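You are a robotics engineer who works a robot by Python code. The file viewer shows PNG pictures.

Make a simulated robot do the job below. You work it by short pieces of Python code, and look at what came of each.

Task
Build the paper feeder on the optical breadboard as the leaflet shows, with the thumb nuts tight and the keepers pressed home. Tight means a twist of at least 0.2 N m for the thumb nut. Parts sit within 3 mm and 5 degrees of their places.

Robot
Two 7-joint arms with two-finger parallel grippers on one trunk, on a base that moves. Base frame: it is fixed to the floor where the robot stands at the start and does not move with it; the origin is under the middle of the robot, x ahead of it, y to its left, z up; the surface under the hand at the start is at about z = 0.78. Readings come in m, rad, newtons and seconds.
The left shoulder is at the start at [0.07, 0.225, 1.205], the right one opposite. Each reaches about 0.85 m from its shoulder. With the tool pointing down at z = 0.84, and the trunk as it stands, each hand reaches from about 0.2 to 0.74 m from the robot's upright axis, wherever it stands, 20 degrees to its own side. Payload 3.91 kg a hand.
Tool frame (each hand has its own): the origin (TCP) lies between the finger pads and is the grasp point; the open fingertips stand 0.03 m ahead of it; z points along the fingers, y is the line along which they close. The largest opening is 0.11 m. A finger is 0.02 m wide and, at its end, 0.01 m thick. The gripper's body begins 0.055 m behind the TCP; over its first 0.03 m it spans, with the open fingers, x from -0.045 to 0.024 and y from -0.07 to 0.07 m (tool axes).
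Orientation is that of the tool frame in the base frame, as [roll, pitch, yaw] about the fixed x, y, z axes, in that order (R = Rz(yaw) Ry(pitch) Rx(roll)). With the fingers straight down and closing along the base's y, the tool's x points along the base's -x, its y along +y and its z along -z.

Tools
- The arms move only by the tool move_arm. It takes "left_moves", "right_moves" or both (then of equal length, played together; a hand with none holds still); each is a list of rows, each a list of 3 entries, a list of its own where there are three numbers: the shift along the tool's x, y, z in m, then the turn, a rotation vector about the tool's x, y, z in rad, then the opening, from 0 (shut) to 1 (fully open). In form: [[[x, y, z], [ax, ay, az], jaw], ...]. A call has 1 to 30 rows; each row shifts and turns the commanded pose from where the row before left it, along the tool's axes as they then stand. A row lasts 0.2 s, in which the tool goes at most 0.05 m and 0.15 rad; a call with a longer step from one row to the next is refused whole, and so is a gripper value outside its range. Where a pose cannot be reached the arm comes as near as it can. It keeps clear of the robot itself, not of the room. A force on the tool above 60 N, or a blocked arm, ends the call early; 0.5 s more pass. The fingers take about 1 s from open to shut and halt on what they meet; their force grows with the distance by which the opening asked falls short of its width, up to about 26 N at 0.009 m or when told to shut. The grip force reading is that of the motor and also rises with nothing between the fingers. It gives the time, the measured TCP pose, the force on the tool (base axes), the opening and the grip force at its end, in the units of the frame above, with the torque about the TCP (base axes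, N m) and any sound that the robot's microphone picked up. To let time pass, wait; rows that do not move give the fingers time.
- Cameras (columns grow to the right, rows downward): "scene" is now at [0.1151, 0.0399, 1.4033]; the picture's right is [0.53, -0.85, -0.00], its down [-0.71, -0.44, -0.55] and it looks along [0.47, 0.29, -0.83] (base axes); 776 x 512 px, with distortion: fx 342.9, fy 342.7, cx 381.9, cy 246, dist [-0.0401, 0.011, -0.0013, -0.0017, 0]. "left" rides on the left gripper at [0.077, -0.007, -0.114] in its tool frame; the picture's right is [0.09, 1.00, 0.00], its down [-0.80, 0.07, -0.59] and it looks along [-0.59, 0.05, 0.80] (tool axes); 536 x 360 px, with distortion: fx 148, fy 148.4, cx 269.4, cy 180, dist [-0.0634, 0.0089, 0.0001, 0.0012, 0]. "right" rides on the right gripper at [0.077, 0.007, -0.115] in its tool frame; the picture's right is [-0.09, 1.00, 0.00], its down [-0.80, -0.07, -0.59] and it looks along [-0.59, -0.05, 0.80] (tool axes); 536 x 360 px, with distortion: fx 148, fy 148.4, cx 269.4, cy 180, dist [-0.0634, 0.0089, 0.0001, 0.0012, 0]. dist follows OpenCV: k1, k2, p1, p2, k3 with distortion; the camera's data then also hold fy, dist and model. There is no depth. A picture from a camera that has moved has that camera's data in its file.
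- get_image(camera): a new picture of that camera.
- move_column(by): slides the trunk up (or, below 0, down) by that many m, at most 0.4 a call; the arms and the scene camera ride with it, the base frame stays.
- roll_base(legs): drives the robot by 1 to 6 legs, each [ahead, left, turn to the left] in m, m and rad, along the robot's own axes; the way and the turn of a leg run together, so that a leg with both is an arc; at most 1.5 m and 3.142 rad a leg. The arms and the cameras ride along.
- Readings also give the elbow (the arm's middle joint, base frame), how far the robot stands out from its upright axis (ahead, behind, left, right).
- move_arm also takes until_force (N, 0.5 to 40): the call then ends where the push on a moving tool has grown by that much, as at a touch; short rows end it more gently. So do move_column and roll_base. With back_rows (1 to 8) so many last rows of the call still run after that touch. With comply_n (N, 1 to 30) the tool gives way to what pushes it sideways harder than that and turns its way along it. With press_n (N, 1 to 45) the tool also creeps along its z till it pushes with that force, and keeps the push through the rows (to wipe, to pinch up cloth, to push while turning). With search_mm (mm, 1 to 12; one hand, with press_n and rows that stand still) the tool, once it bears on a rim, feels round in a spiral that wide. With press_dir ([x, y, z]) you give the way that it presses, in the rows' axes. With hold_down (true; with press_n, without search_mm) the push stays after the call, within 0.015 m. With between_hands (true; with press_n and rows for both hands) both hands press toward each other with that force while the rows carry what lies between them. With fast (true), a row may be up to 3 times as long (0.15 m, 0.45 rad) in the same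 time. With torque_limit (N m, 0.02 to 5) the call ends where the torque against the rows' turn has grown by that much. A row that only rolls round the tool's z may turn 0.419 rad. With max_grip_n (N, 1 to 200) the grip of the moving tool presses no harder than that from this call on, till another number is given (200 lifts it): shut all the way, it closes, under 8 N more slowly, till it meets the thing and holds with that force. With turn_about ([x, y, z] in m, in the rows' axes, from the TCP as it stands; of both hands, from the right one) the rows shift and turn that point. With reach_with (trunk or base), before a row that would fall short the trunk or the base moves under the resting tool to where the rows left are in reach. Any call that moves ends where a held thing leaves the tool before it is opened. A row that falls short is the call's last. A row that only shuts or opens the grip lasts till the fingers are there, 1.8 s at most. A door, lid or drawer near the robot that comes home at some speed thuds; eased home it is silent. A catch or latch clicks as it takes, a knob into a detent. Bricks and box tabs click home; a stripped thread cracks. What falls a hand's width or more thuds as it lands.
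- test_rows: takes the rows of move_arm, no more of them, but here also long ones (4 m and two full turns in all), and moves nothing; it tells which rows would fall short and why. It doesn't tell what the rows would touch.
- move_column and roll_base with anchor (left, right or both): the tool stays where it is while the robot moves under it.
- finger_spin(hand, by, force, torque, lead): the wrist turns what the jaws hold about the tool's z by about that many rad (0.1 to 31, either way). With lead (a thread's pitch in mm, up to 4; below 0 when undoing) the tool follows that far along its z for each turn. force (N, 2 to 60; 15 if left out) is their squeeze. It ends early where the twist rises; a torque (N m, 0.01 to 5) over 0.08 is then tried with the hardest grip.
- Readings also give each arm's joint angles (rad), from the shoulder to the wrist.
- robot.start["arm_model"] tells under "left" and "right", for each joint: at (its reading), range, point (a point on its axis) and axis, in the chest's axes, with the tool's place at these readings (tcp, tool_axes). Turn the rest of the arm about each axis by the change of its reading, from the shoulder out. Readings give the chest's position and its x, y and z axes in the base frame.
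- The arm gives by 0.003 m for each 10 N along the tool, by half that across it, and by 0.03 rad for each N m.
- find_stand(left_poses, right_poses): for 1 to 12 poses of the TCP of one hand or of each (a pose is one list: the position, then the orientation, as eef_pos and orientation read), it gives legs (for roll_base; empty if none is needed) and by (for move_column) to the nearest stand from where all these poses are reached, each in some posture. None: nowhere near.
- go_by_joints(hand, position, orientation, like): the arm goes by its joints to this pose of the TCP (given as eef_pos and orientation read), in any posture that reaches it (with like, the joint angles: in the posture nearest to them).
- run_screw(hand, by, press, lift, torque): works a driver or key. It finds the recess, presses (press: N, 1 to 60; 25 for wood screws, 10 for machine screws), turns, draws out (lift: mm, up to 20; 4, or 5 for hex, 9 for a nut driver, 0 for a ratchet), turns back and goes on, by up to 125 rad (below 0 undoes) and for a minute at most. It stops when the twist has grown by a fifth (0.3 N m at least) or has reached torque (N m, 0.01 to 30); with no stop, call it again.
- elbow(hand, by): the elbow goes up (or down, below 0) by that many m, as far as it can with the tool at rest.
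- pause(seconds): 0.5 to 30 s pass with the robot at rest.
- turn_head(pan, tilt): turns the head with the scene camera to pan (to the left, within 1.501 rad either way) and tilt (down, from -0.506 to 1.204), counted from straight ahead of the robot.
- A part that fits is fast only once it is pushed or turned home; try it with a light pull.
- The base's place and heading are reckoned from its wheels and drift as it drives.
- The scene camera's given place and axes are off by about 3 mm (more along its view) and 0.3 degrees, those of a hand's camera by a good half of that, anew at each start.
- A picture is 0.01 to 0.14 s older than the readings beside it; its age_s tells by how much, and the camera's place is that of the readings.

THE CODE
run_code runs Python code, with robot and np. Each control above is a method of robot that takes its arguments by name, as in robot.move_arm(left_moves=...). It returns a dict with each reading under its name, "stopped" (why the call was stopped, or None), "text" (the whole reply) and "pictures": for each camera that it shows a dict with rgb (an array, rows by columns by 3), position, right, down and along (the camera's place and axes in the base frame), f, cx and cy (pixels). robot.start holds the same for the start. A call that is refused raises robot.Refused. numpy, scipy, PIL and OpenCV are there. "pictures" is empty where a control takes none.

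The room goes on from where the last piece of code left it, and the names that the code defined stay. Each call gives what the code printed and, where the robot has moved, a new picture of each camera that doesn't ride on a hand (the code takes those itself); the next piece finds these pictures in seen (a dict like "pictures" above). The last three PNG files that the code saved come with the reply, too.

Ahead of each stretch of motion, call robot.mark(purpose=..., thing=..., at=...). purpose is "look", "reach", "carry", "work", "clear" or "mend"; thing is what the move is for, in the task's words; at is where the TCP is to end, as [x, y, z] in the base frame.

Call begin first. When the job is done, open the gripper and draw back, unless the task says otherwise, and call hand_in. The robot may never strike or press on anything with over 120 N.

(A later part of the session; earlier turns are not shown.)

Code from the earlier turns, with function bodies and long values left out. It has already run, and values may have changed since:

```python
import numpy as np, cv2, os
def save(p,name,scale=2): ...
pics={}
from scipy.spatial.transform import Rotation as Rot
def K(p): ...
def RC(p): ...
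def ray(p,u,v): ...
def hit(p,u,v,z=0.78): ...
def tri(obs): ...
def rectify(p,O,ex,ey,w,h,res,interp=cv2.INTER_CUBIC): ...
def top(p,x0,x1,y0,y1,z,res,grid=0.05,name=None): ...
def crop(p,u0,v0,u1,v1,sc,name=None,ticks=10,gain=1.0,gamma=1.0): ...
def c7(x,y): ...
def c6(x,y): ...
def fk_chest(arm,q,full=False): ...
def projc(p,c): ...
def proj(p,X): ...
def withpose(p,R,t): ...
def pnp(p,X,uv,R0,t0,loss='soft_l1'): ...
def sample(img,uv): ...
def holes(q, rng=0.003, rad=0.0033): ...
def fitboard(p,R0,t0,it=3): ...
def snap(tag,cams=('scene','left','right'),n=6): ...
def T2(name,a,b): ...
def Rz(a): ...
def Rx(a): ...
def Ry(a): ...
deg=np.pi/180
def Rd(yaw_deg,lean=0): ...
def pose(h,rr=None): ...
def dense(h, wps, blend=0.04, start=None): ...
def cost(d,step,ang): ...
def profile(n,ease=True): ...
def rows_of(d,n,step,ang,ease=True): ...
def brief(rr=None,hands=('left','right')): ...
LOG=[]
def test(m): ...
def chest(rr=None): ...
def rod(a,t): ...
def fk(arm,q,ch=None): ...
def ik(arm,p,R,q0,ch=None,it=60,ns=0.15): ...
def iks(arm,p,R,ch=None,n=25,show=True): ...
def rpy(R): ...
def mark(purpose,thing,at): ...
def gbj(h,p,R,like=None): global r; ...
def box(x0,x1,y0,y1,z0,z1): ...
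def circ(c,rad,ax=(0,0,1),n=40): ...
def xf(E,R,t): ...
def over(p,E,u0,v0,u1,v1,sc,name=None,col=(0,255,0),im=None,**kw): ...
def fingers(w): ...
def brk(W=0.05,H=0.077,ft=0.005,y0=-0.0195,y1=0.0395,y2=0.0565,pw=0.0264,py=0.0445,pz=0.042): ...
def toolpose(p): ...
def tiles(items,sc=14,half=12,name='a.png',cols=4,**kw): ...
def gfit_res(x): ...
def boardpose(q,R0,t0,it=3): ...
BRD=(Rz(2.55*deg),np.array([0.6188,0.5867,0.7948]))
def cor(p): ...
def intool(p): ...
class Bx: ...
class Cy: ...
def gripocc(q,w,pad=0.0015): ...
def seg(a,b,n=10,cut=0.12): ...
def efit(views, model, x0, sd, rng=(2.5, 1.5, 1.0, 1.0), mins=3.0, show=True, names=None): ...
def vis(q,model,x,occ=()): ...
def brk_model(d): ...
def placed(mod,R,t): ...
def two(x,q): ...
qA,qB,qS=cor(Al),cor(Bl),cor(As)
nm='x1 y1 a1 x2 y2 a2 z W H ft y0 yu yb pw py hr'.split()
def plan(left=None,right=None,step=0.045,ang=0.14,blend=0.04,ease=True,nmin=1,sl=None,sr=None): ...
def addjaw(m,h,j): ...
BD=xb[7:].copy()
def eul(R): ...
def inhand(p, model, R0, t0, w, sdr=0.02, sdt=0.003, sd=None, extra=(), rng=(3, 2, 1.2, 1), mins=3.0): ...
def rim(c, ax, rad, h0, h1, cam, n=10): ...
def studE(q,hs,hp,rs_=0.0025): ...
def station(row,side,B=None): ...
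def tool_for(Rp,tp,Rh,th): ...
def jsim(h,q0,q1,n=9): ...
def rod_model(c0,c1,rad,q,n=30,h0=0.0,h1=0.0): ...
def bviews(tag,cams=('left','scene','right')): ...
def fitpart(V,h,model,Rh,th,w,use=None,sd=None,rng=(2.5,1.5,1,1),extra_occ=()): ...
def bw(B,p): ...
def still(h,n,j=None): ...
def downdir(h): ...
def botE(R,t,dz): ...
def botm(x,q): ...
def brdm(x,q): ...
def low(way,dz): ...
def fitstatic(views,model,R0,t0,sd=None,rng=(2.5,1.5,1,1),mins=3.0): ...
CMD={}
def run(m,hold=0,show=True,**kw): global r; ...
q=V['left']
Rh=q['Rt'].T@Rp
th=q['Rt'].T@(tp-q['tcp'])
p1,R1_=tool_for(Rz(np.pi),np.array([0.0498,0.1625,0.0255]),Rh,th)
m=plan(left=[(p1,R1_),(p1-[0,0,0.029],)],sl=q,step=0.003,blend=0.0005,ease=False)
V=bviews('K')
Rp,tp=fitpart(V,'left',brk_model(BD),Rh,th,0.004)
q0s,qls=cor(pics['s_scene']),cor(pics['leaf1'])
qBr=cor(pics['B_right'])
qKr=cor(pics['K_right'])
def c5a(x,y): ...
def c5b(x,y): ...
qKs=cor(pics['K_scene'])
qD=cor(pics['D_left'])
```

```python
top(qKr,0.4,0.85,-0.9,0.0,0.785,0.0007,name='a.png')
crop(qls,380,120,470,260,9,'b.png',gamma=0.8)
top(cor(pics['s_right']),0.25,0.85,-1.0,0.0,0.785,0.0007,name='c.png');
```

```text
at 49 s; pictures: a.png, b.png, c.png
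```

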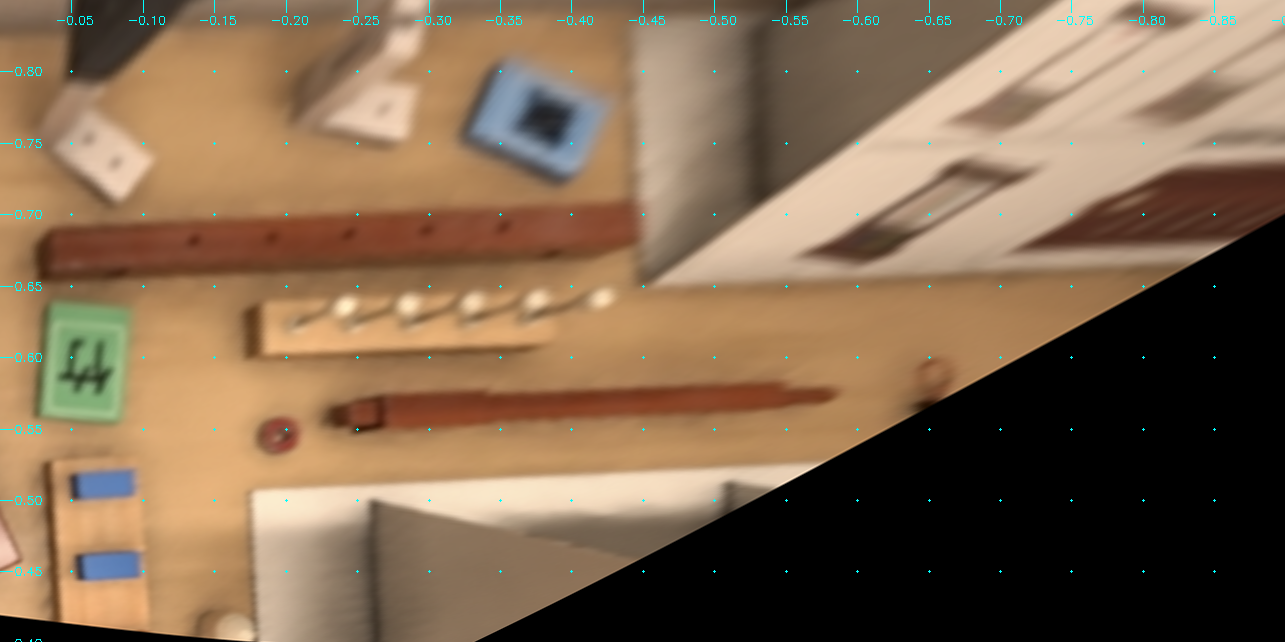

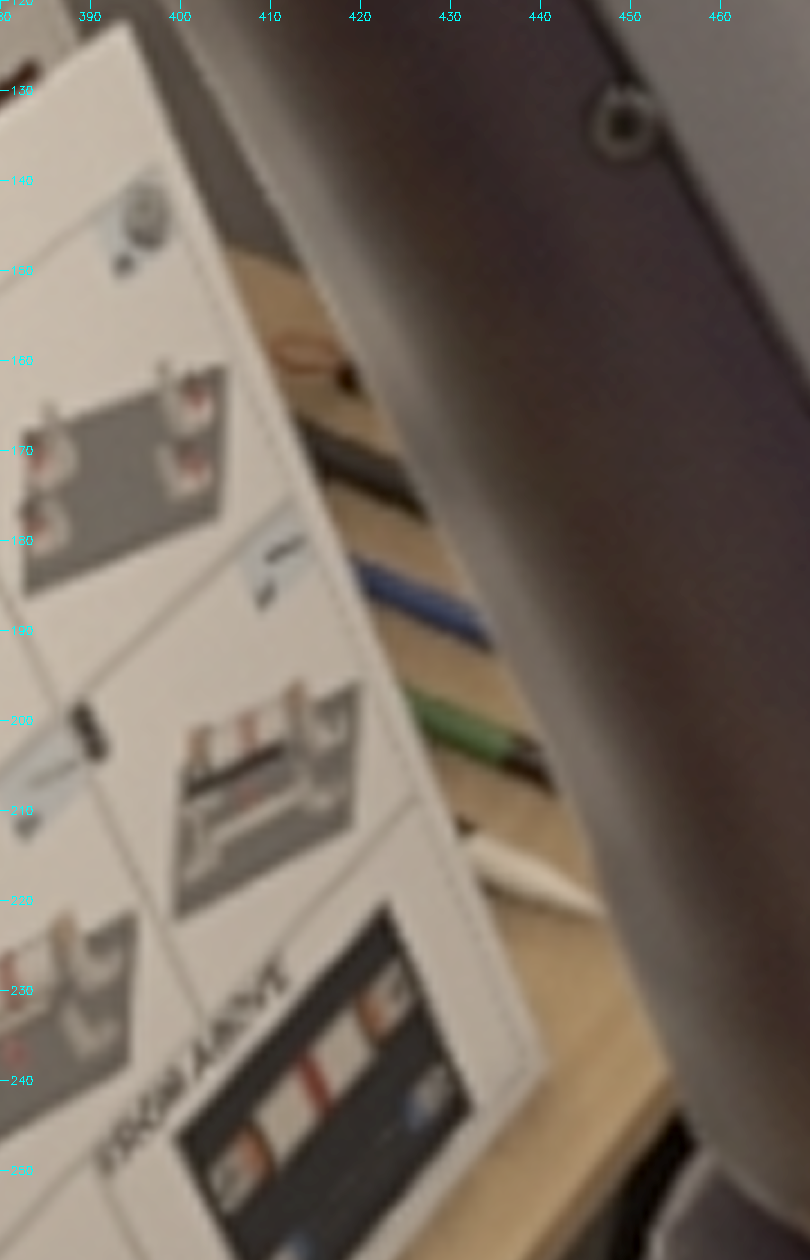

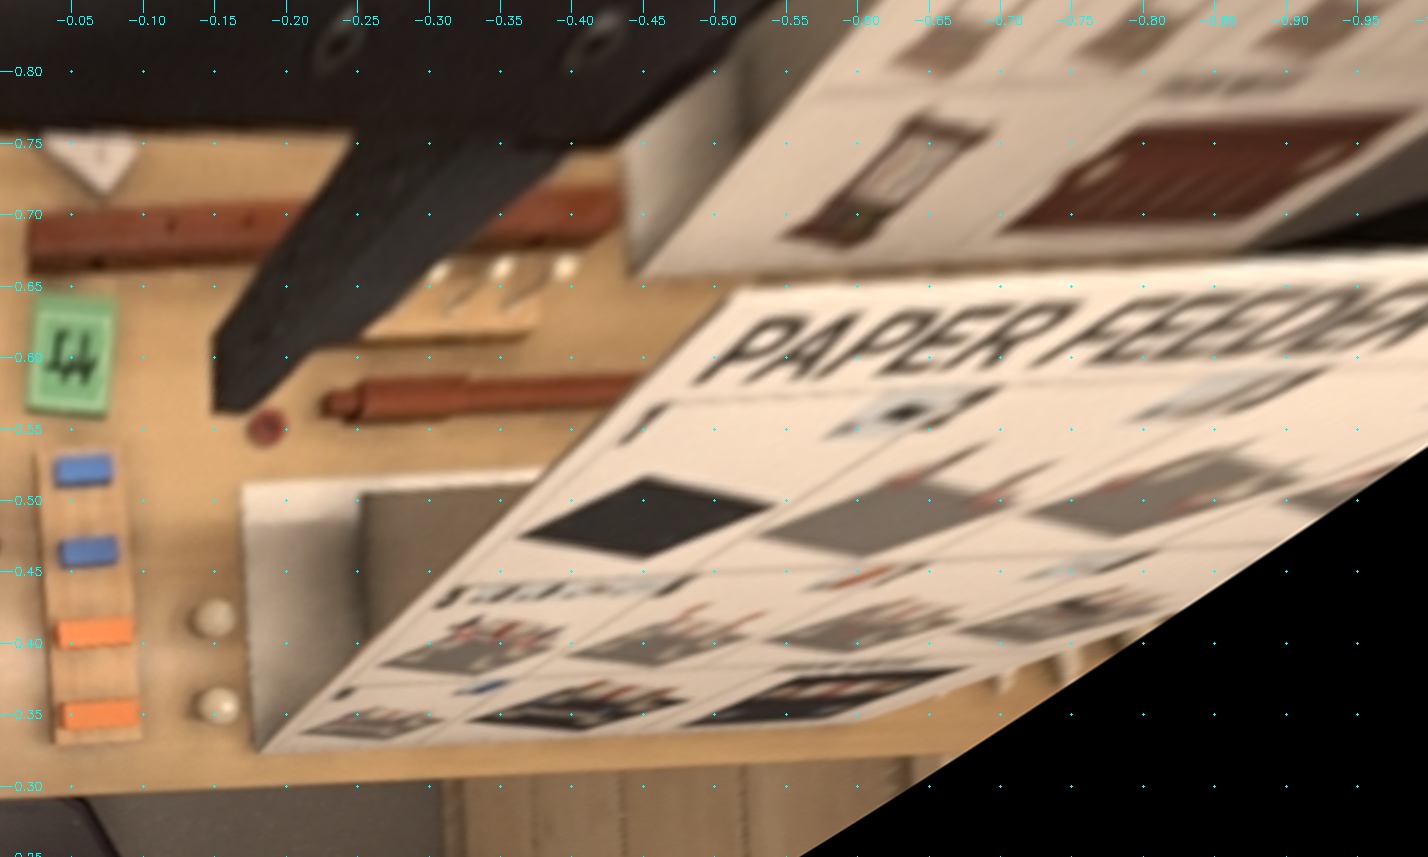

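```python
def chest_at(x,y,z=None,yaw=0):
    c,R=chest();return np.array([x+0.002,y+0.001,c[2] if z is None else z]),Rz(yaw)
print(chest()[0])
ch=chest_at(0.14,-0.08)
print('pick');iks('left',[0.762,-0.03,0.868],Rd(-39,30),ch);iks('right',[0.782,-0.21,0.868],Rd(-11,18),ch)
for y in (0.58,):
    ch=chest_at(0.12,y)
    print('place',y);iks('left',[0.545,0.70,0.885],Rd(-177.5,30),ch);iks('right',[0.544,0.466,0.885],Rd(2.5,18),ch)
    print('crossed');iks('left',[0.54,0.466,0.885],Rd(2.5,30),ch);iks('right',[0.544,0.70,0.885],Rd(182.5,18),ch)
```

```text
[0.0622 0.4641 1.2856]
pick
left [ 0.762 -0.03   0.868]
    [ 1.15  0.43 -1.53  1.19 -0.75 -0.27  1.45] margin 0.72 elbow [0.47 0.25 1.17]
    [ 0.62  0.2  -0.53  1.15 -0.89 -0.83  0.7 ] margin 0.58 elbow [0.39 0.2  1.06]
    [ 0.37 -0.25  0.02  1.27 -0.2  -1.21 -0.46] margin 0.15 elbow [0.33 0.07 1.02]
right [ 0.782 -0.21   0.868]
    [ 0.68  0.13 -0.43  1.03 -0.76 -1.27  1.28] margin 0.53 elbow [ 0.41 -0.34  1.06]
    [ 1.29  0.28 -1.66  0.92 -1.06 -0.34  2.35] margin 0.41 elbow [ 0.49 -0.37  1.2 ]
    [ 0.53 -0.01 -0.31  1.14  0.02 -1.38  0.46] margin 0.39 elbow [ 0.38 -0.3   1.04]
    [ 1.11  0.29 -1.25  0.89 -1.12 -0.63  2.11] margin 0.35 elbow [ 0.47 -0.37  1.16]
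place 0.58
left [0.545 0.7   0.885]
    [ 1.61  0.23 -2.27  1.29 -1.17  0.69 -0.53] margin 0.29 elbow [0.48 0.86 1.29]
right [0.544 0.466 0.885]
    [-0.13  0.14 -0.31  2.02 -0.4  -1.56  0.7 ] margin 0.45 elbow [0.17 0.32 0.99]
    [-0.06  0.24 -0.59  2.01  0.59 -1.56 -0.01] margin 0.45 elbow [0.19 0.29 0.99]
    [ 1.32  0.66 -1.8   1.95 -1.15 -0.61  2.73] margin 0.27 elbow [0.43 0.18 1.22]
crossed
left [0.54  0.466 0.885]
    [ 0.5   0.06 -1.32  1.6   0.22 -1.55  1.14] margin 0.45 elbow [0.34 0.8  1.03]
    [ 0.62 -0.05 -1.14  1.44 -1.26 -1.5   2.44] margin 0.21 elbow [0.37 0.77 1.05]
    [ 1.55 -0.31 -2.12  1.46 -1.17 -0.47 -2.85] margin 0.09 elbow [0.47 0.7  1.27]
    [ 0.15 -0.36 -1.04  1.38  1.46 -1.06 -0.4 ] margin 0.00 elbow [0.24 0.68 1.02]
right [0.544 0.7   0.885]
at 49 s; pictures: none, as the robot has not moved
```

```python
p0,R0=pose('left')
mark('clear','roll bracket',[0.60,0.64,0.99])
run(still('left',1,0.36),show=False)
m=plan(left=[(p0+[0,0,0.06],),([0.60,0.64,0.99],Rd(-39,28),0.40)]);test(m)
run(m)
a,b,c=snap('L');V=bviews('L')
fitstatic([(V[c],gripocc(V['left'],0.044)) for c in V],brk_model(BD),Rz(np.pi),np.array([0.05,0.1625,0.001]));
```

```text
9 rows: every row is in reach
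  meas-cmd left [-0.6  0.1 -0.5] [-0.12 -0.47 -0.2 ]
t 51.9 stopped None
  left [0.5998 0.6381 0.9909] rpy* [  0.44 -28.36 -39.51] F [0.5, 0.4, 0.6] M [-0.05, -0.01, -0.02] w 0.0431 gf 0.1 q [ 1.41  1.   -1.59  1.85 -0.95 -0.2   1.65]
  > left joints allow a turn about the tool's z of: [4.887, -1.396]
holes 110 rms 0.13 board [0.6205 0.5869 0.7972] rpy [0.17 0.07 2.55]
holes 136 rms 0.13 board [0.619  0.5869 0.7945] rpy [ 0.03 -0.15  2.59]
holes 106 rms 0.17 board [0.6196 0.5868 0.7946] rpy [0.05 0.27 2.58]
pts [228, 155, 131] rms 0.21
  x=0.04(0.12) y=0.64(0.07) z=-0.78(0.13) rx=8.75(1.25) ry=-8.13(2.09) rz=9.58(2.05)
part [ 50.0418 163.1449   0.2199] [  -0.5     0.47 -179.45]
at 52 s; pictures: scene
```

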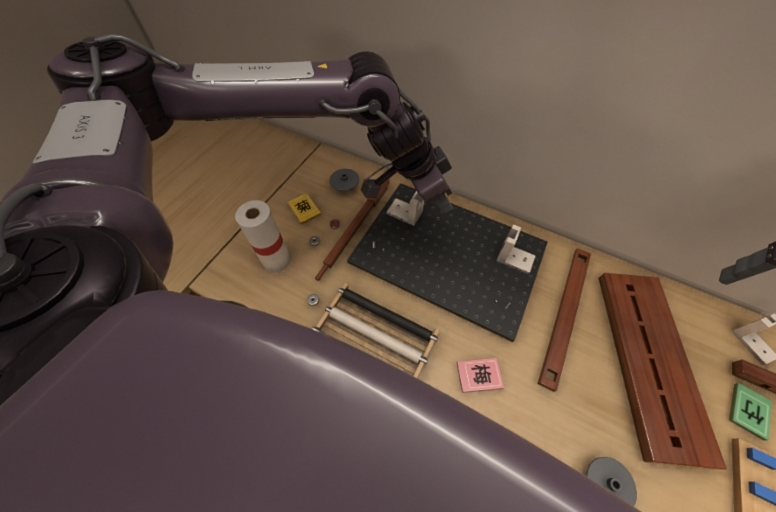

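```python
mark('reach','roller brackets',[0.68,0.09,0.99])
r=robot.roll_base(legs=[[0.085,-0.54,0.0]]);CMD.clear();brief();print(r['robot x, y, heading'],r['right_elbow'],r['left_elbow'])
r=robot.turn_head(pan=-0.35,tilt=0.95)
a,b,c=snap('M')
save(a,'a.png');save(b,'b.png');save(c,'c.png')
```

```text
t 55.6 stopped None
  left [0.6783 0.1109 0.9897] rpy* [  0.32 -28.3  -40.2 ] F [0.8, 0.4, 0.5] M [0.02, 0.03, 0.0] w 0.0431 gf 0.0 q [ 1.41  1.   -1.59  1.84 -0.95 -0.19  1.66]
  right [ 0.6422 -0.3676  1.1204] rpy* [  0.15 -11.63  -0.84] F [0.3, -0.3, 0.3] M [-0.01, 0.0, 0.0] w 0.1099 gf 0.0 q [ 2.25  0.98 -2.16  1.82 -1.32  0.2   2.35]
[0.1343, -0.0525, -0.027] [0.3437, -0.5217, 1.3964] [0.3908, 0.4061, 1.2625]
at 57 s; pictures: scene, a.png, b.png, c.png
```

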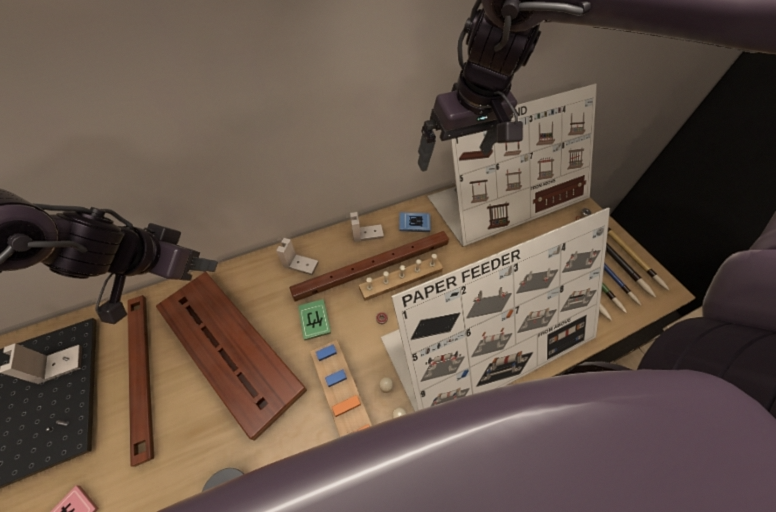

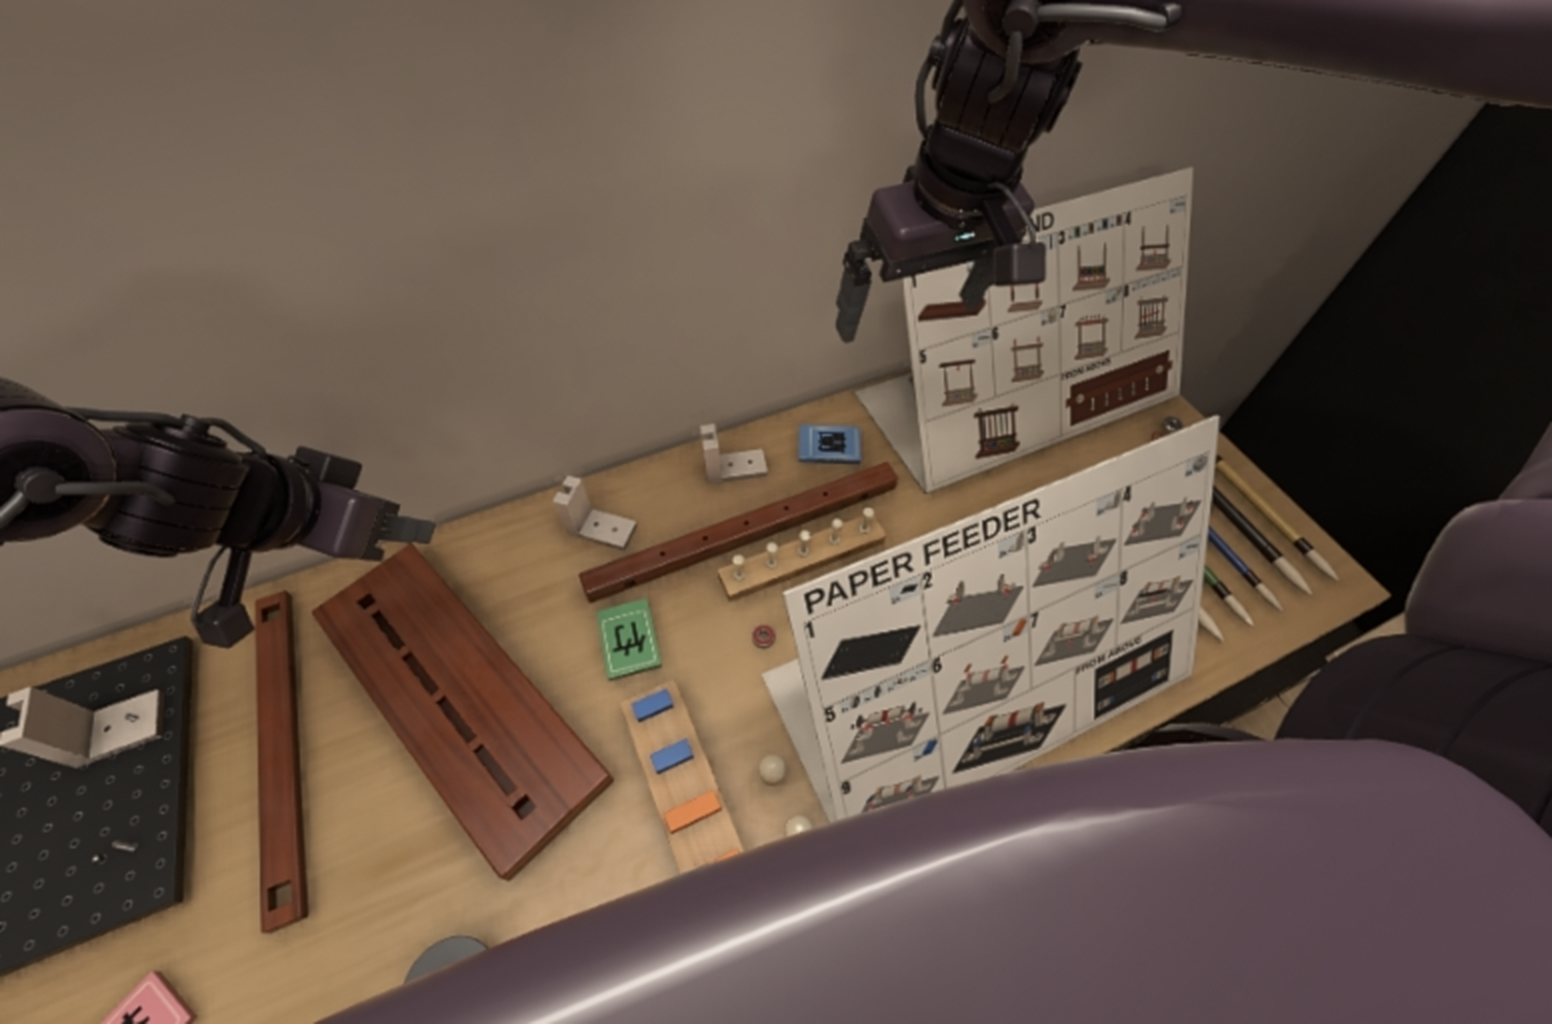

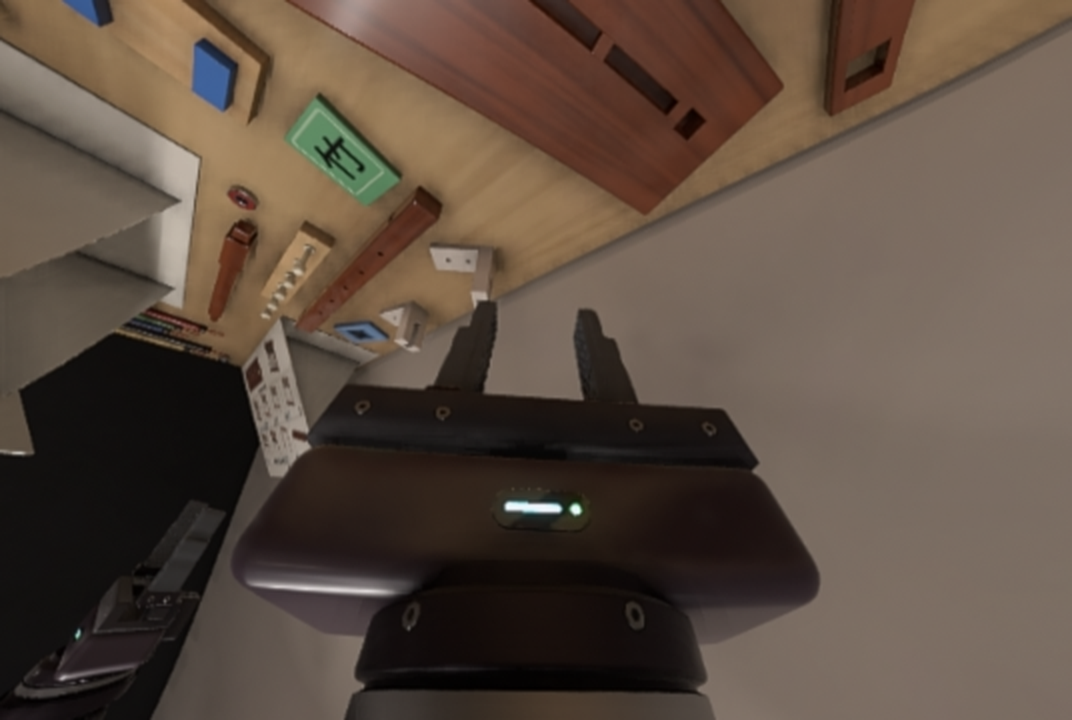

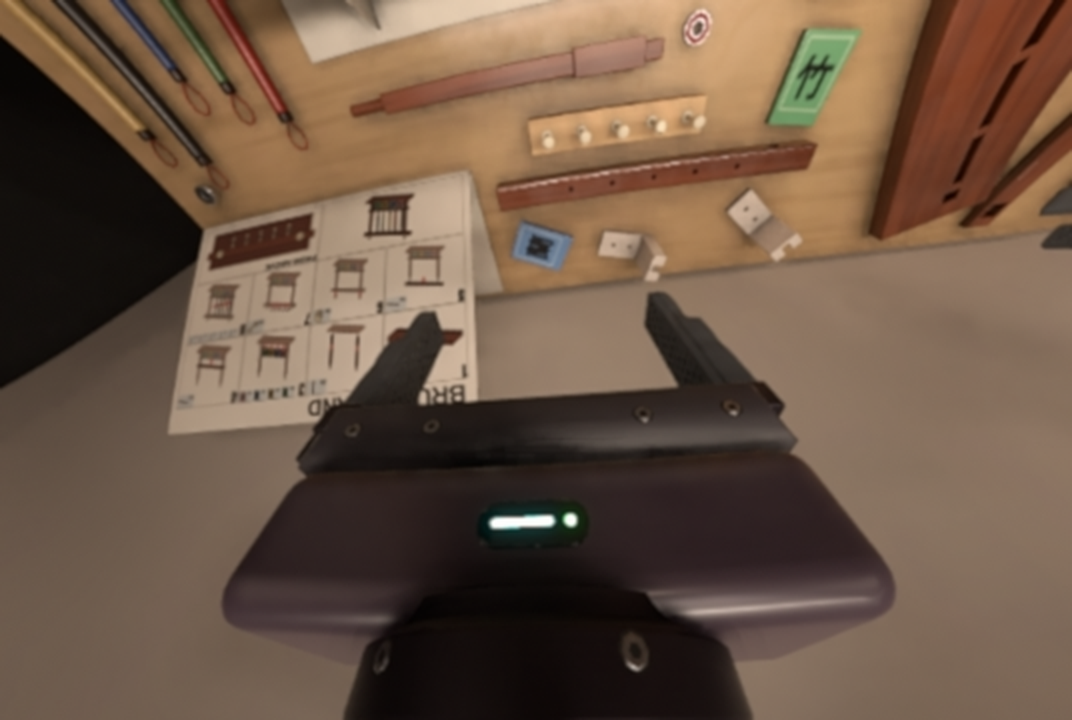

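```python
qMs,qMl,qMr=cor(a),cor(b),cor(c)
print('nut4',tri([(qMs,1172/2,424/2),(qMr,205/2,193/2)]))
print('bearing2',tri([(qMs,764/2,635/2),(qMr,697/2,27/2),(qMl,242/2,197/2)]))
print('R1 stud',tri([(qMs,615/2,529/2),(qMr,746/2,208/2),(qMl,448/2,260/2)]))
print('R2 stud',tri([(qMs,749/2,463/2),(qMr,615/2,245/2)]))
tiles([(qMs,296,255),(qMl,232,138),(qMr,382,112),(qMs,366,227),(qMl,202,163),(qMr,317,128)],sc=10,half=26,cols=3)
```

```text
nut4 (array([ 0.6231, -0.8245,  0.7822]), [array([ 0., -0.]), array([ 0., -0.])])
bearing2 (array([ 0.5434, -0.191 ,  0.7827]), [array([-0.7, -0.5]), array([-0.6, -0.3]), array([-0.6, -0.4])])
R1 stud (array([ 0.7331, -0.0738,  0.7882]), [array([-0.5, -0.7]), array([-0.2,  0.3]), array([-0.7, -0.9])])
R2 stud (array([ 0.769 , -0.2583,  0.7886]), [array([-0.7, -0.9]), array([-0.3, -0.9])])
at 57 s; pictures: a.png
```

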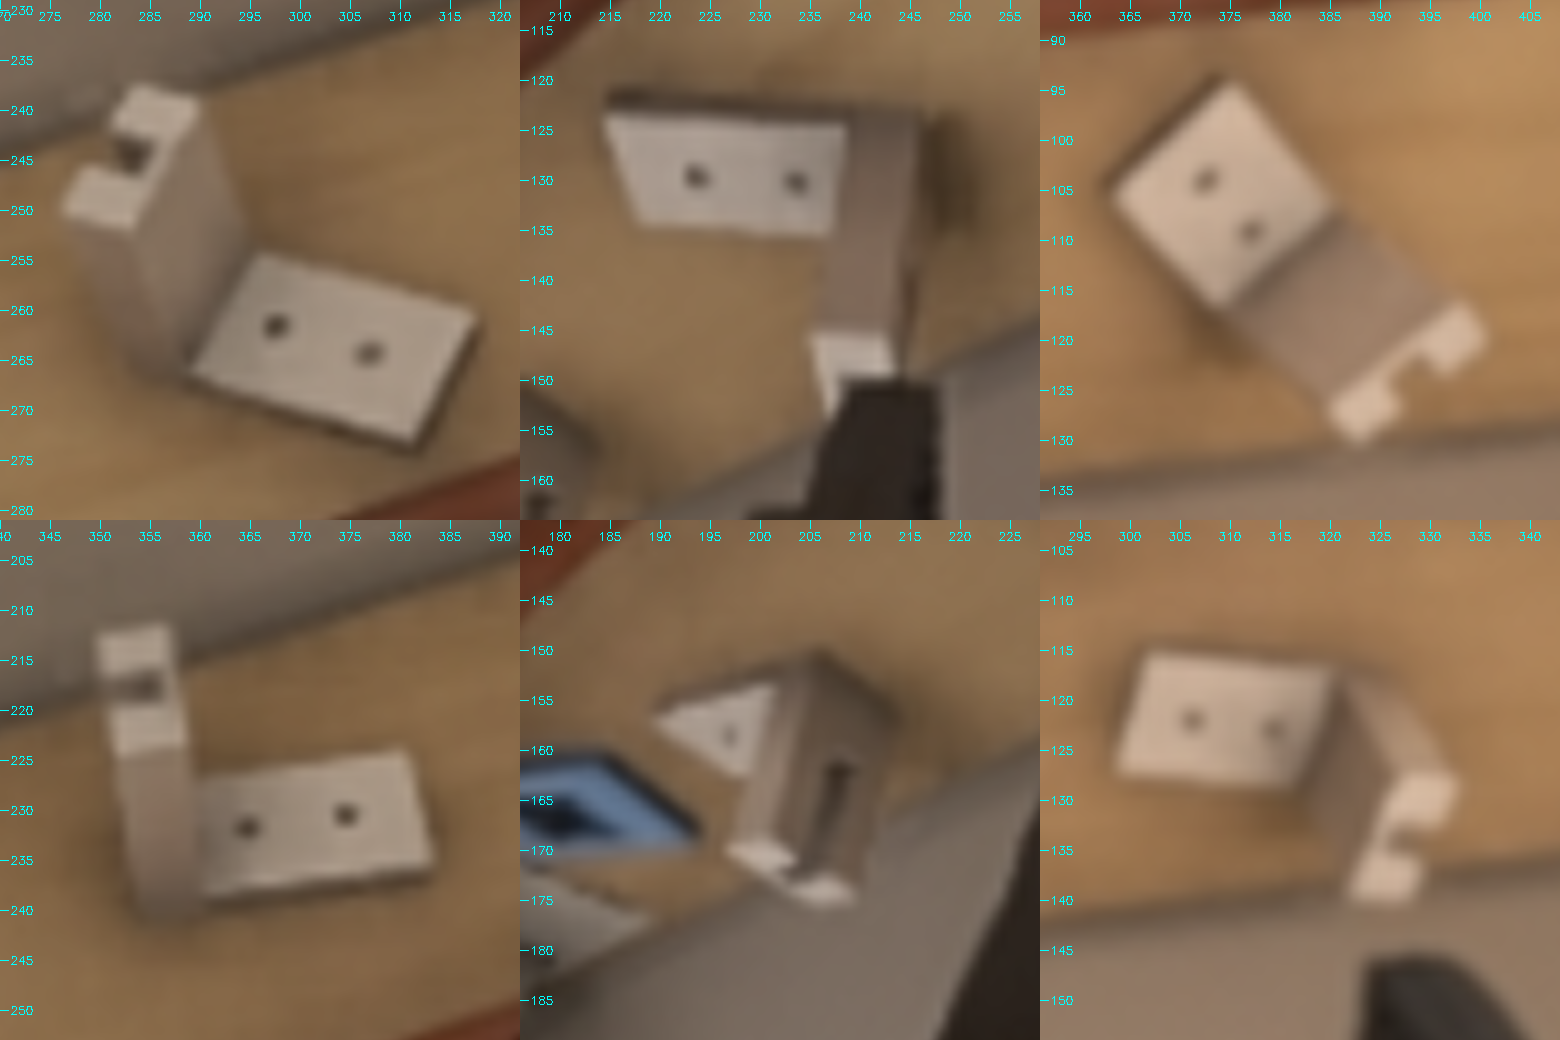

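```python
x0=[0.7331,-0.0738,-40*deg,0.769,-0.2583,-12*deg,0.779,0.036,0.081,0.010,-0.0191,0.0394,0.0567,0.0105,0.043,0.0028]
xr=efit([(qMs,[]),(qMl,gripocc(qMl,0.043)),(qMr,[])],two,x0,[.003,.003,.05,.003,.003,.05,.003,.003,.005,0,.001,.001,.001,.002,.001,0],names=nm,rng=(3,2,1.5,1,1))
tiles([(q_,u,v,vis(q_,two,xr)) for q_,u,v in [(qMs,296,255),(qMl,232,138),(qMr,382,112),(qMs,366,227),(qMl,202,163),(qMr,317,128)]],sc=10,half=26,cols=3)
print('table edge',[hit(qMr,u,v,0.779) for u,v in[(360,133.5),(400,129.5),(295,141.5),(335,137)]],[hit(qMs,u,v,0.779) for u,v in[(275,243),(305,235),(345,220.5),(380,210.5)]],[hit(qMl,u,v,0.779) for u,v in[(255,145),(330,108),(450,53)]])
crop(qMl,240,0,536,170,5,'b.png',gamma=0.7);
```

```text
pts [472, 337, 457] rms 0.16
  x1=733.05(0.18) y1=-73.28(0.18) a1=-688.05(3.62) x2=770.75(0.20) y2=-260.47(0.21) a2=-210.70(4.45) z=776.12(0.20) W=37.60(0.16) H=70.70(0.25) y0=-19.75(0.24) yu=39.51(0.24) yb=57.26(0.23) pw=10.37(0.39) py=43.81(0.37)
table edge [array([ 0.8328, -0.074 ,  0.779 ]), array([0.829 , 0.0613, 0.779 ]), array([ 0.8425, -0.2921,  0.779 ]), array([ 0.8386, -0.1569,  0.779 ])] [array([ 0.8299, -0.0132,  0.779 ]), array([ 0.8271, -0.0905,  0.779 ]), array([ 0.8358, -0.2014,  0.779 ]), array([ 0.8348, -0.3007,  0.779 ])] [array([ 0.8339, -0.0558,  0.779 ]), array([0.825 , 0.1622, 0.779 ]), array([0.821, 0.35 , 0.779])]
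at 57 s; pictures: a.png, b.png
```

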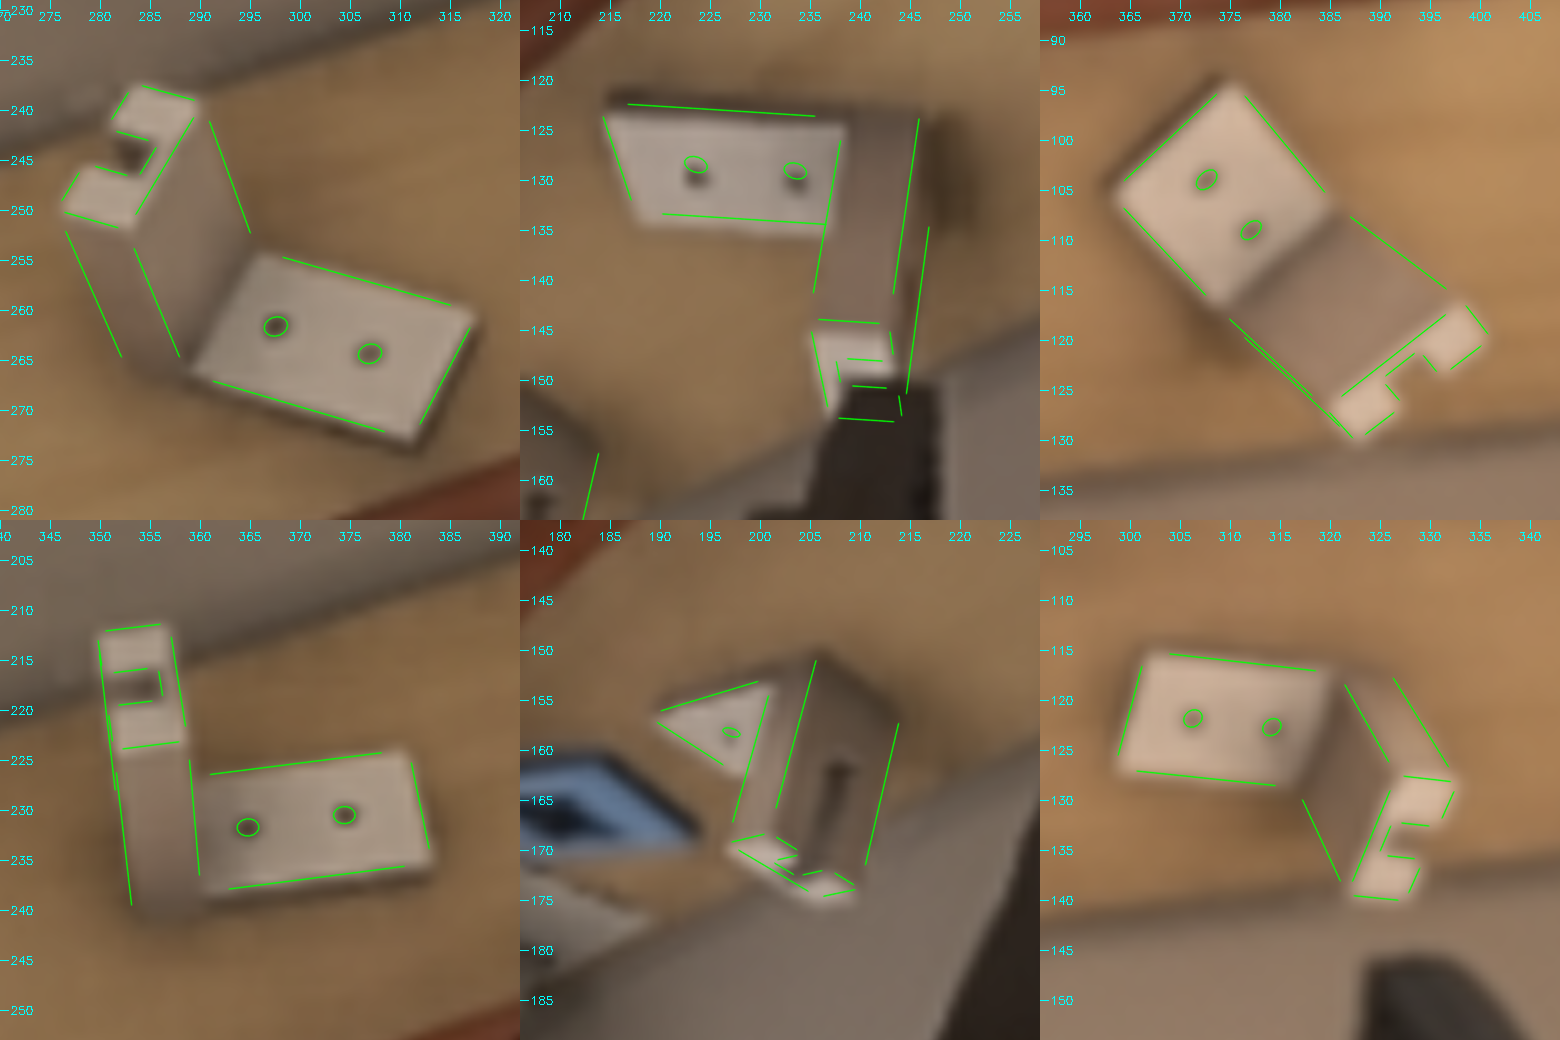

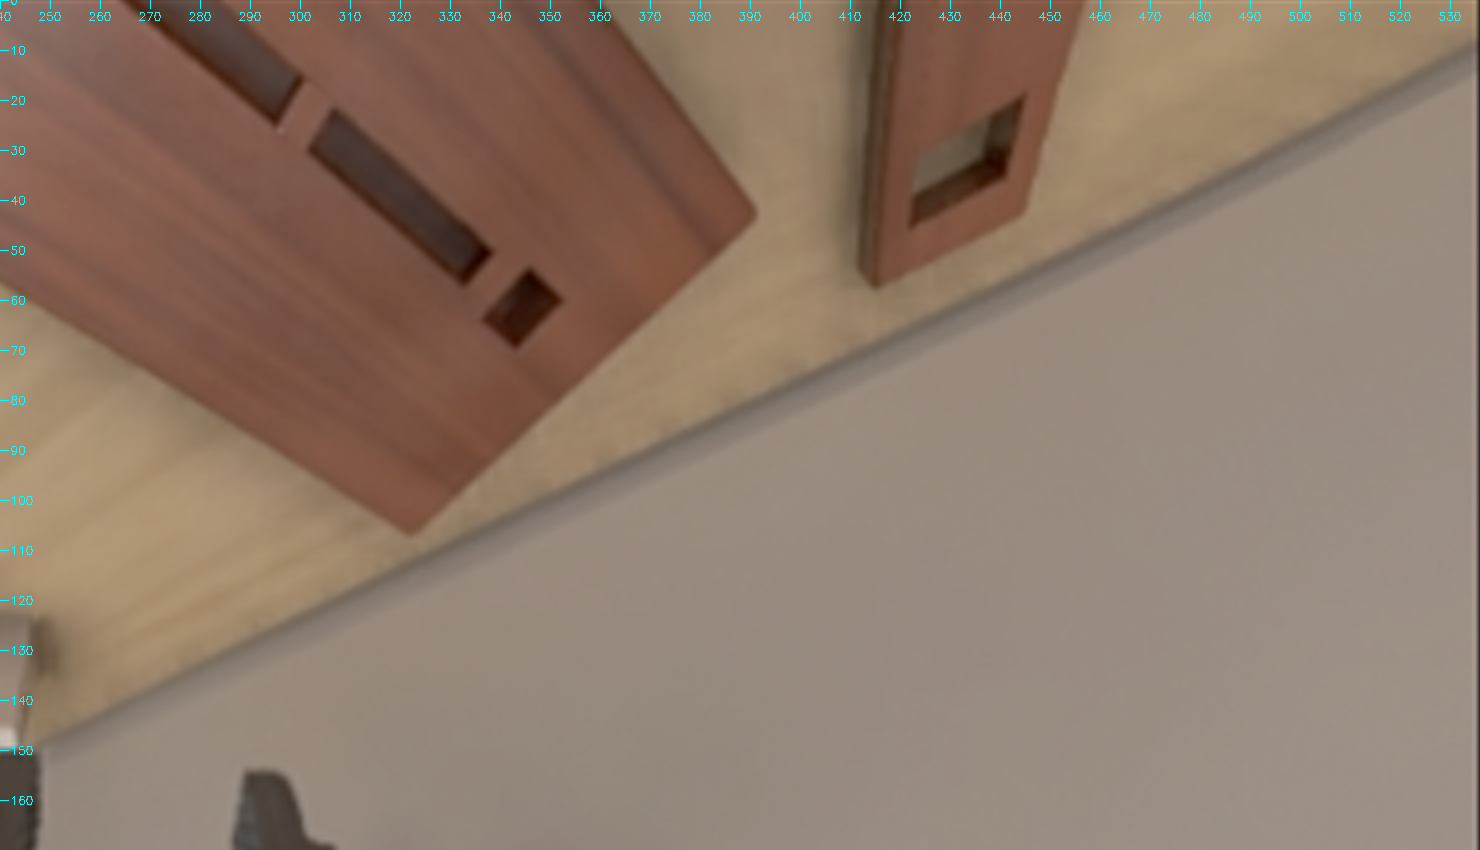

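```python
def sim(h,rows,rr=None,ns=0.0,every=3,show=True):
    rr=rr or r;q=np.array(rr[h+'_joint angles'],float);ch=chest(rr);p,R,_,_=fk(h,q,ch);out=[]
    for i,a in enumerate(rows):
        p=p+R@a[0];R=R@Rot.from_rotvec(a[1]).as_matrix();q,e,mg,el=ik(h,p,R,q,ch,it=12,ns=ns);out.append((q,fk(h,q,ch)))
        if show and (i%every==every-1 or i==len(rows)-1): print('  ',i,np.round(p,3),np.round(q,2),'e %.3f'%e,'elbow',np.round(el,2))
    return out
for i,l in enumerate(LOG):
    if 'rows' in l and len(l['rows'].get('left_moves',[]))>8 and not l['stopped']:
        o=sim('left',l['rows']['left_moves'],LOG[i-1],show=False);print('sim',np.round(o[-1][0],2),'real',l['left_joint angles'],l['left_elbow'])
RD=xr[7:].copy();RD[6]=0.0100
R1p=(Rz(xr[2]),np.array([xr[0],xr[1],0.778]));R2p=(Rz(xr[5]),np.array([xr[3],xr[4],0.778]))
def rgrasp(P,lean):
    Rg=P[0]@Rd(0,lean);C=P[1]+P[0]@[0,0.0484,RD[1]-0.017];return C-0.015*Rg[:,2],Rg
G1,Rg1=rgrasp(R1p,24);G2,Rg2=rgrasp(R2p,14);print(G1,G2)
m=plan(left=[(G1-0.075*Rg1[:,2],Rg1,0.42),(G1-0.05*Rg1[:,2],)],right=[([0.70,-0.26,1.04],Rg2,0.55),(G2-0.085*Rg2[:,2],None,0.42),(G2-0.05*Rg2[:,2],)],step=0.04)
test(m);sim('right',m['right_moves']);
```

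```text
sim [ 1.38  0.56 -1.6   1.04 -1.33 -0.1   2.1 ] real [1.414, 0.564, -1.656, 1.059, -1.311, -0.07, 2.126] [0.3915, 0.8286, 1.2406]
sim [ 1.42  1.   -1.58  1.85 -0.97 -0.18  1.66] real [1.412, 1.0, -1.59, 1.847, -0.946, -0.195, 1.653] [0.3098, 0.9288, 1.262]
[ 0.7591 -0.032   0.8454] [ 0.7773 -0.2124  0.8463]
10 rows: every row is in reach
   2 [ 0.676 -0.302  1.072] [ 2.07  0.74 -2.13  1.73 -1.19  0.11  2.64] e 0.000 elbow [ 0.4  -0.48  1.39]
   5 [ 0.721 -0.241  0.997] [ 1.85  0.48 -2.13  1.48 -1.06  0.05  2.77] e 0.000 elbow [ 0.46 -0.41  1.36]
   8 [ 0.761 -0.211  0.911] [ 1.63  0.26 -2.18  1.13 -0.93  0.07  2.71] e 0.000 elbow [ 0.49 -0.35  1.3 ]
   9 [ 0.765 -0.212  0.897] [ 1.6   0.24 -2.19  1.08 -0.91  0.08  2.69] e 0.000 elbow [ 0.49 -0.35  1.29]
at 57 s; pictures: scene
```

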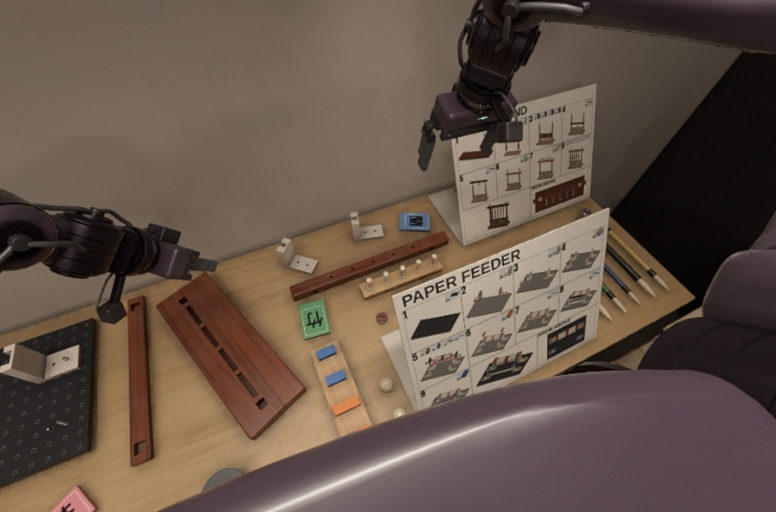

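```python
mark('reach','roller brackets',G1)
run(m,hold=1)
a,b,c=snap('N');qNs,qNl,qNr=cor(a),cor(b),cor(c)
sdp=[.003,.003,.003,.004,.004,.03]
R1f=fitstatic([(qNl,gripocc(qNl,0.046))],brk_model(RD),*R1p,sd=sdp,rng=(4,2.5,1.5,1));E1=fitstatic.E[0]
R2f=fitstatic([(qNr,gripocc(qNr,0.046))],brk_model(RD),*R2p,sd=sdp,rng=(4,2.5,1.5,1));E2=fitstatic.E[0]
tiles([(qNl,265,150,E1),(qNr,265,150,E2)],sc=7,half=55,cols=2)
```

```text
meas-cmd left [-1.3  0.   1.9] [-0.1  -0.15  0.21]
  meas-cmd right [0.4 0.2 0.4] [ 0.1   0.06 -0.03]
t 59.9 stopped None
  left [ 0.7421 -0.0191  0.893 ] rpy* [  0.02 -24.18 -39.22] F [0.5, 0.0, 0.3] M [-0.01, 0.0, 0.01] w 0.0462 gf 0.0 q [ 1.32  0.42 -1.67  1.29 -0.88 -0.23  1.68]
  right [ 0.7659 -0.2097  0.8952] rpy* [  0.09 -13.92 -12.12] F [0.4, -0.4, 1.1] M [-0.01, 0.02, 0.01] w 0.0466 gf 0.0 q [ 1.58  0.28 -2.09  1.09 -0.98  0.02  2.64]
  > left joints allow a turn about the tool's z of: [5.236, -2.967]
  > right joints allow a turn about the tool's z of: [3.665, -5.934]
pts [226] rms 0.19
  x=1.94(0.19) y=-1.78(0.21) z=-0.15(0.30) rx=2.77(2.09) ry=-3.26(2.58) rz=-8.48(4.08)
part [734.996  -75.0587 777.8542] [  0.24  -0.04 -39.91]
pts [216] rms 0.2
  x=-0.26(0.19) y=1.05(0.15) z=0.63(0.36) rx=2.87(1.92) ry=4.91(2.63) rz=6.12(3.33)
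part [ 770.4972 -259.4185  778.6304] [  0.1    0.31 -11.72]
at 60 s; pictures: scene, a.png
```

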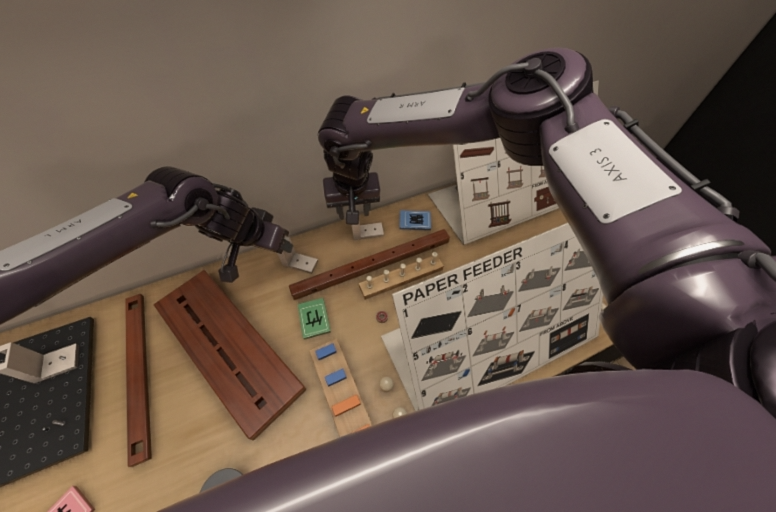

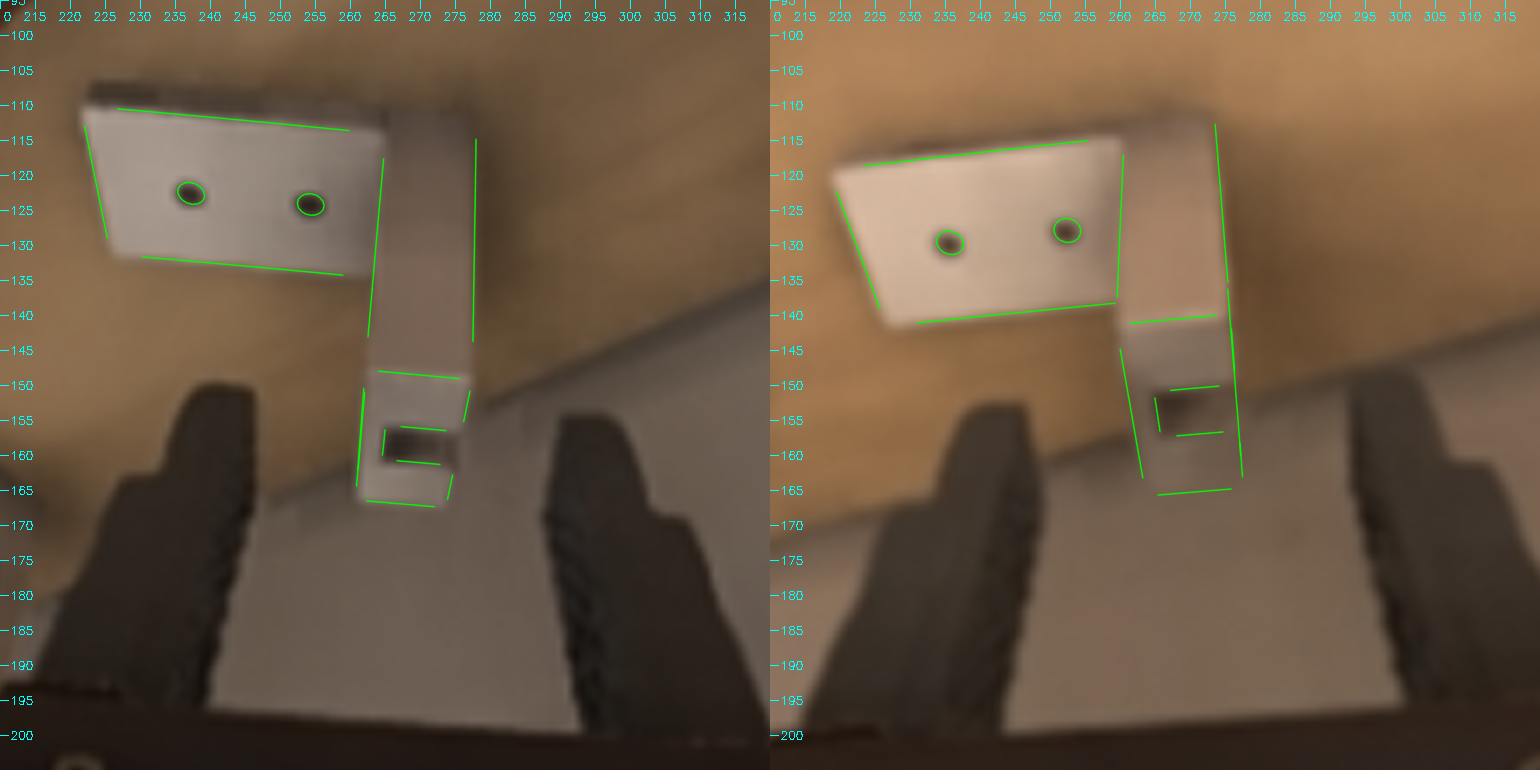

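```python
G1,Rg1=rgrasp((Rz(-39.8*deg),R1f[1]),24);G2,Rg2=rgrasp((Rz(-11.9*deg),R2f[1]),14)
mark('reach','roller brackets',G1)
m=plan(left=[(G1-0.03*Rg1[:,2],Rg1,0.33),(G1,)],right=[(G2-0.03*Rg2[:,2],Rg2,0.33),(G2,)],sl=qNl,sr=qNr,step=0.016,blend=0.01)
m={k:v+[[[0,0,0],[0,0,0],0.0]] for k,v in m.items()}
run(m,hold=1)
a,b,c=snap('O');qOl,qOr=cor(b),cor(c)
HL=inhand(b,brk_model(RD),qOl['Rt'].T@R1f[0],qOl['Rt'].T@(R1f[1]-qOl['tcp']),0.017);E1=inhand.E
HR=inhand(c,brk_model(RD),qOr['Rt'].T@R2f[0],qOr['Rt'].T@(R2f[1]-qOr['tcp']),0.017);E2=inhand.E
print(HL[1],HR[1])
tiles([(intool(b),265,150,E1),(intool(c),265,150,E2)],sc=7,half=55,cols=2)
```

```text
meas-cmd left [ 0.7 -0.5  0.5] [-0.19  0.11  0.04]
  meas-cmd right [ 1.9 -1.1 -0.8] [ 0.09  0.08 -0.09]
t 62.7 stopped None
  left [ 0.7636 -0.0333  0.8455] rpy* [ -0.26 -24.01 -39.74] F [-0.2, -0.4, 0.4] M [0.05, 0.01, 0.03] w 0.0175 gf 25.7 q [ 1.25  0.29 -1.7   1.04 -0.8  -0.18  1.57]
  right [ 0.7781 -0.2147  0.8459] rpy* [  0.02 -13.92 -12.01] F [0.4, 0.1, 0.5] M [0.01, 0.05, 0.02] w 0.0178 gf 26.5 q [ 1.46  0.2  -2.11  0.9  -0.91  0.04  2.57]
  > left joints allow a turn about the tool's z of: [5.236, -3.142]
  > right joints allow a turn about the tool's z of: [3.316, -5.76]
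pts [188] rms 0.2
  x=-2.18(0.16) y=3.31(0.09) z=0.82(0.18) rx=4.41(1.65) ry=2.94(2.42) rz=2.10(3.81)
pts [163] rms 0.2
  x=0.49(0.17) y=-1.00(0.13) z=-0.64(0.25) rx=3.00(2.05) ry=1.41(2.75) rz=-1.46(3.94)
[ 0.0256 -0.0478  0.063 ] [ 0.0138 -0.0481  0.0661]
at 63 s; pictures: scene, a.png
```

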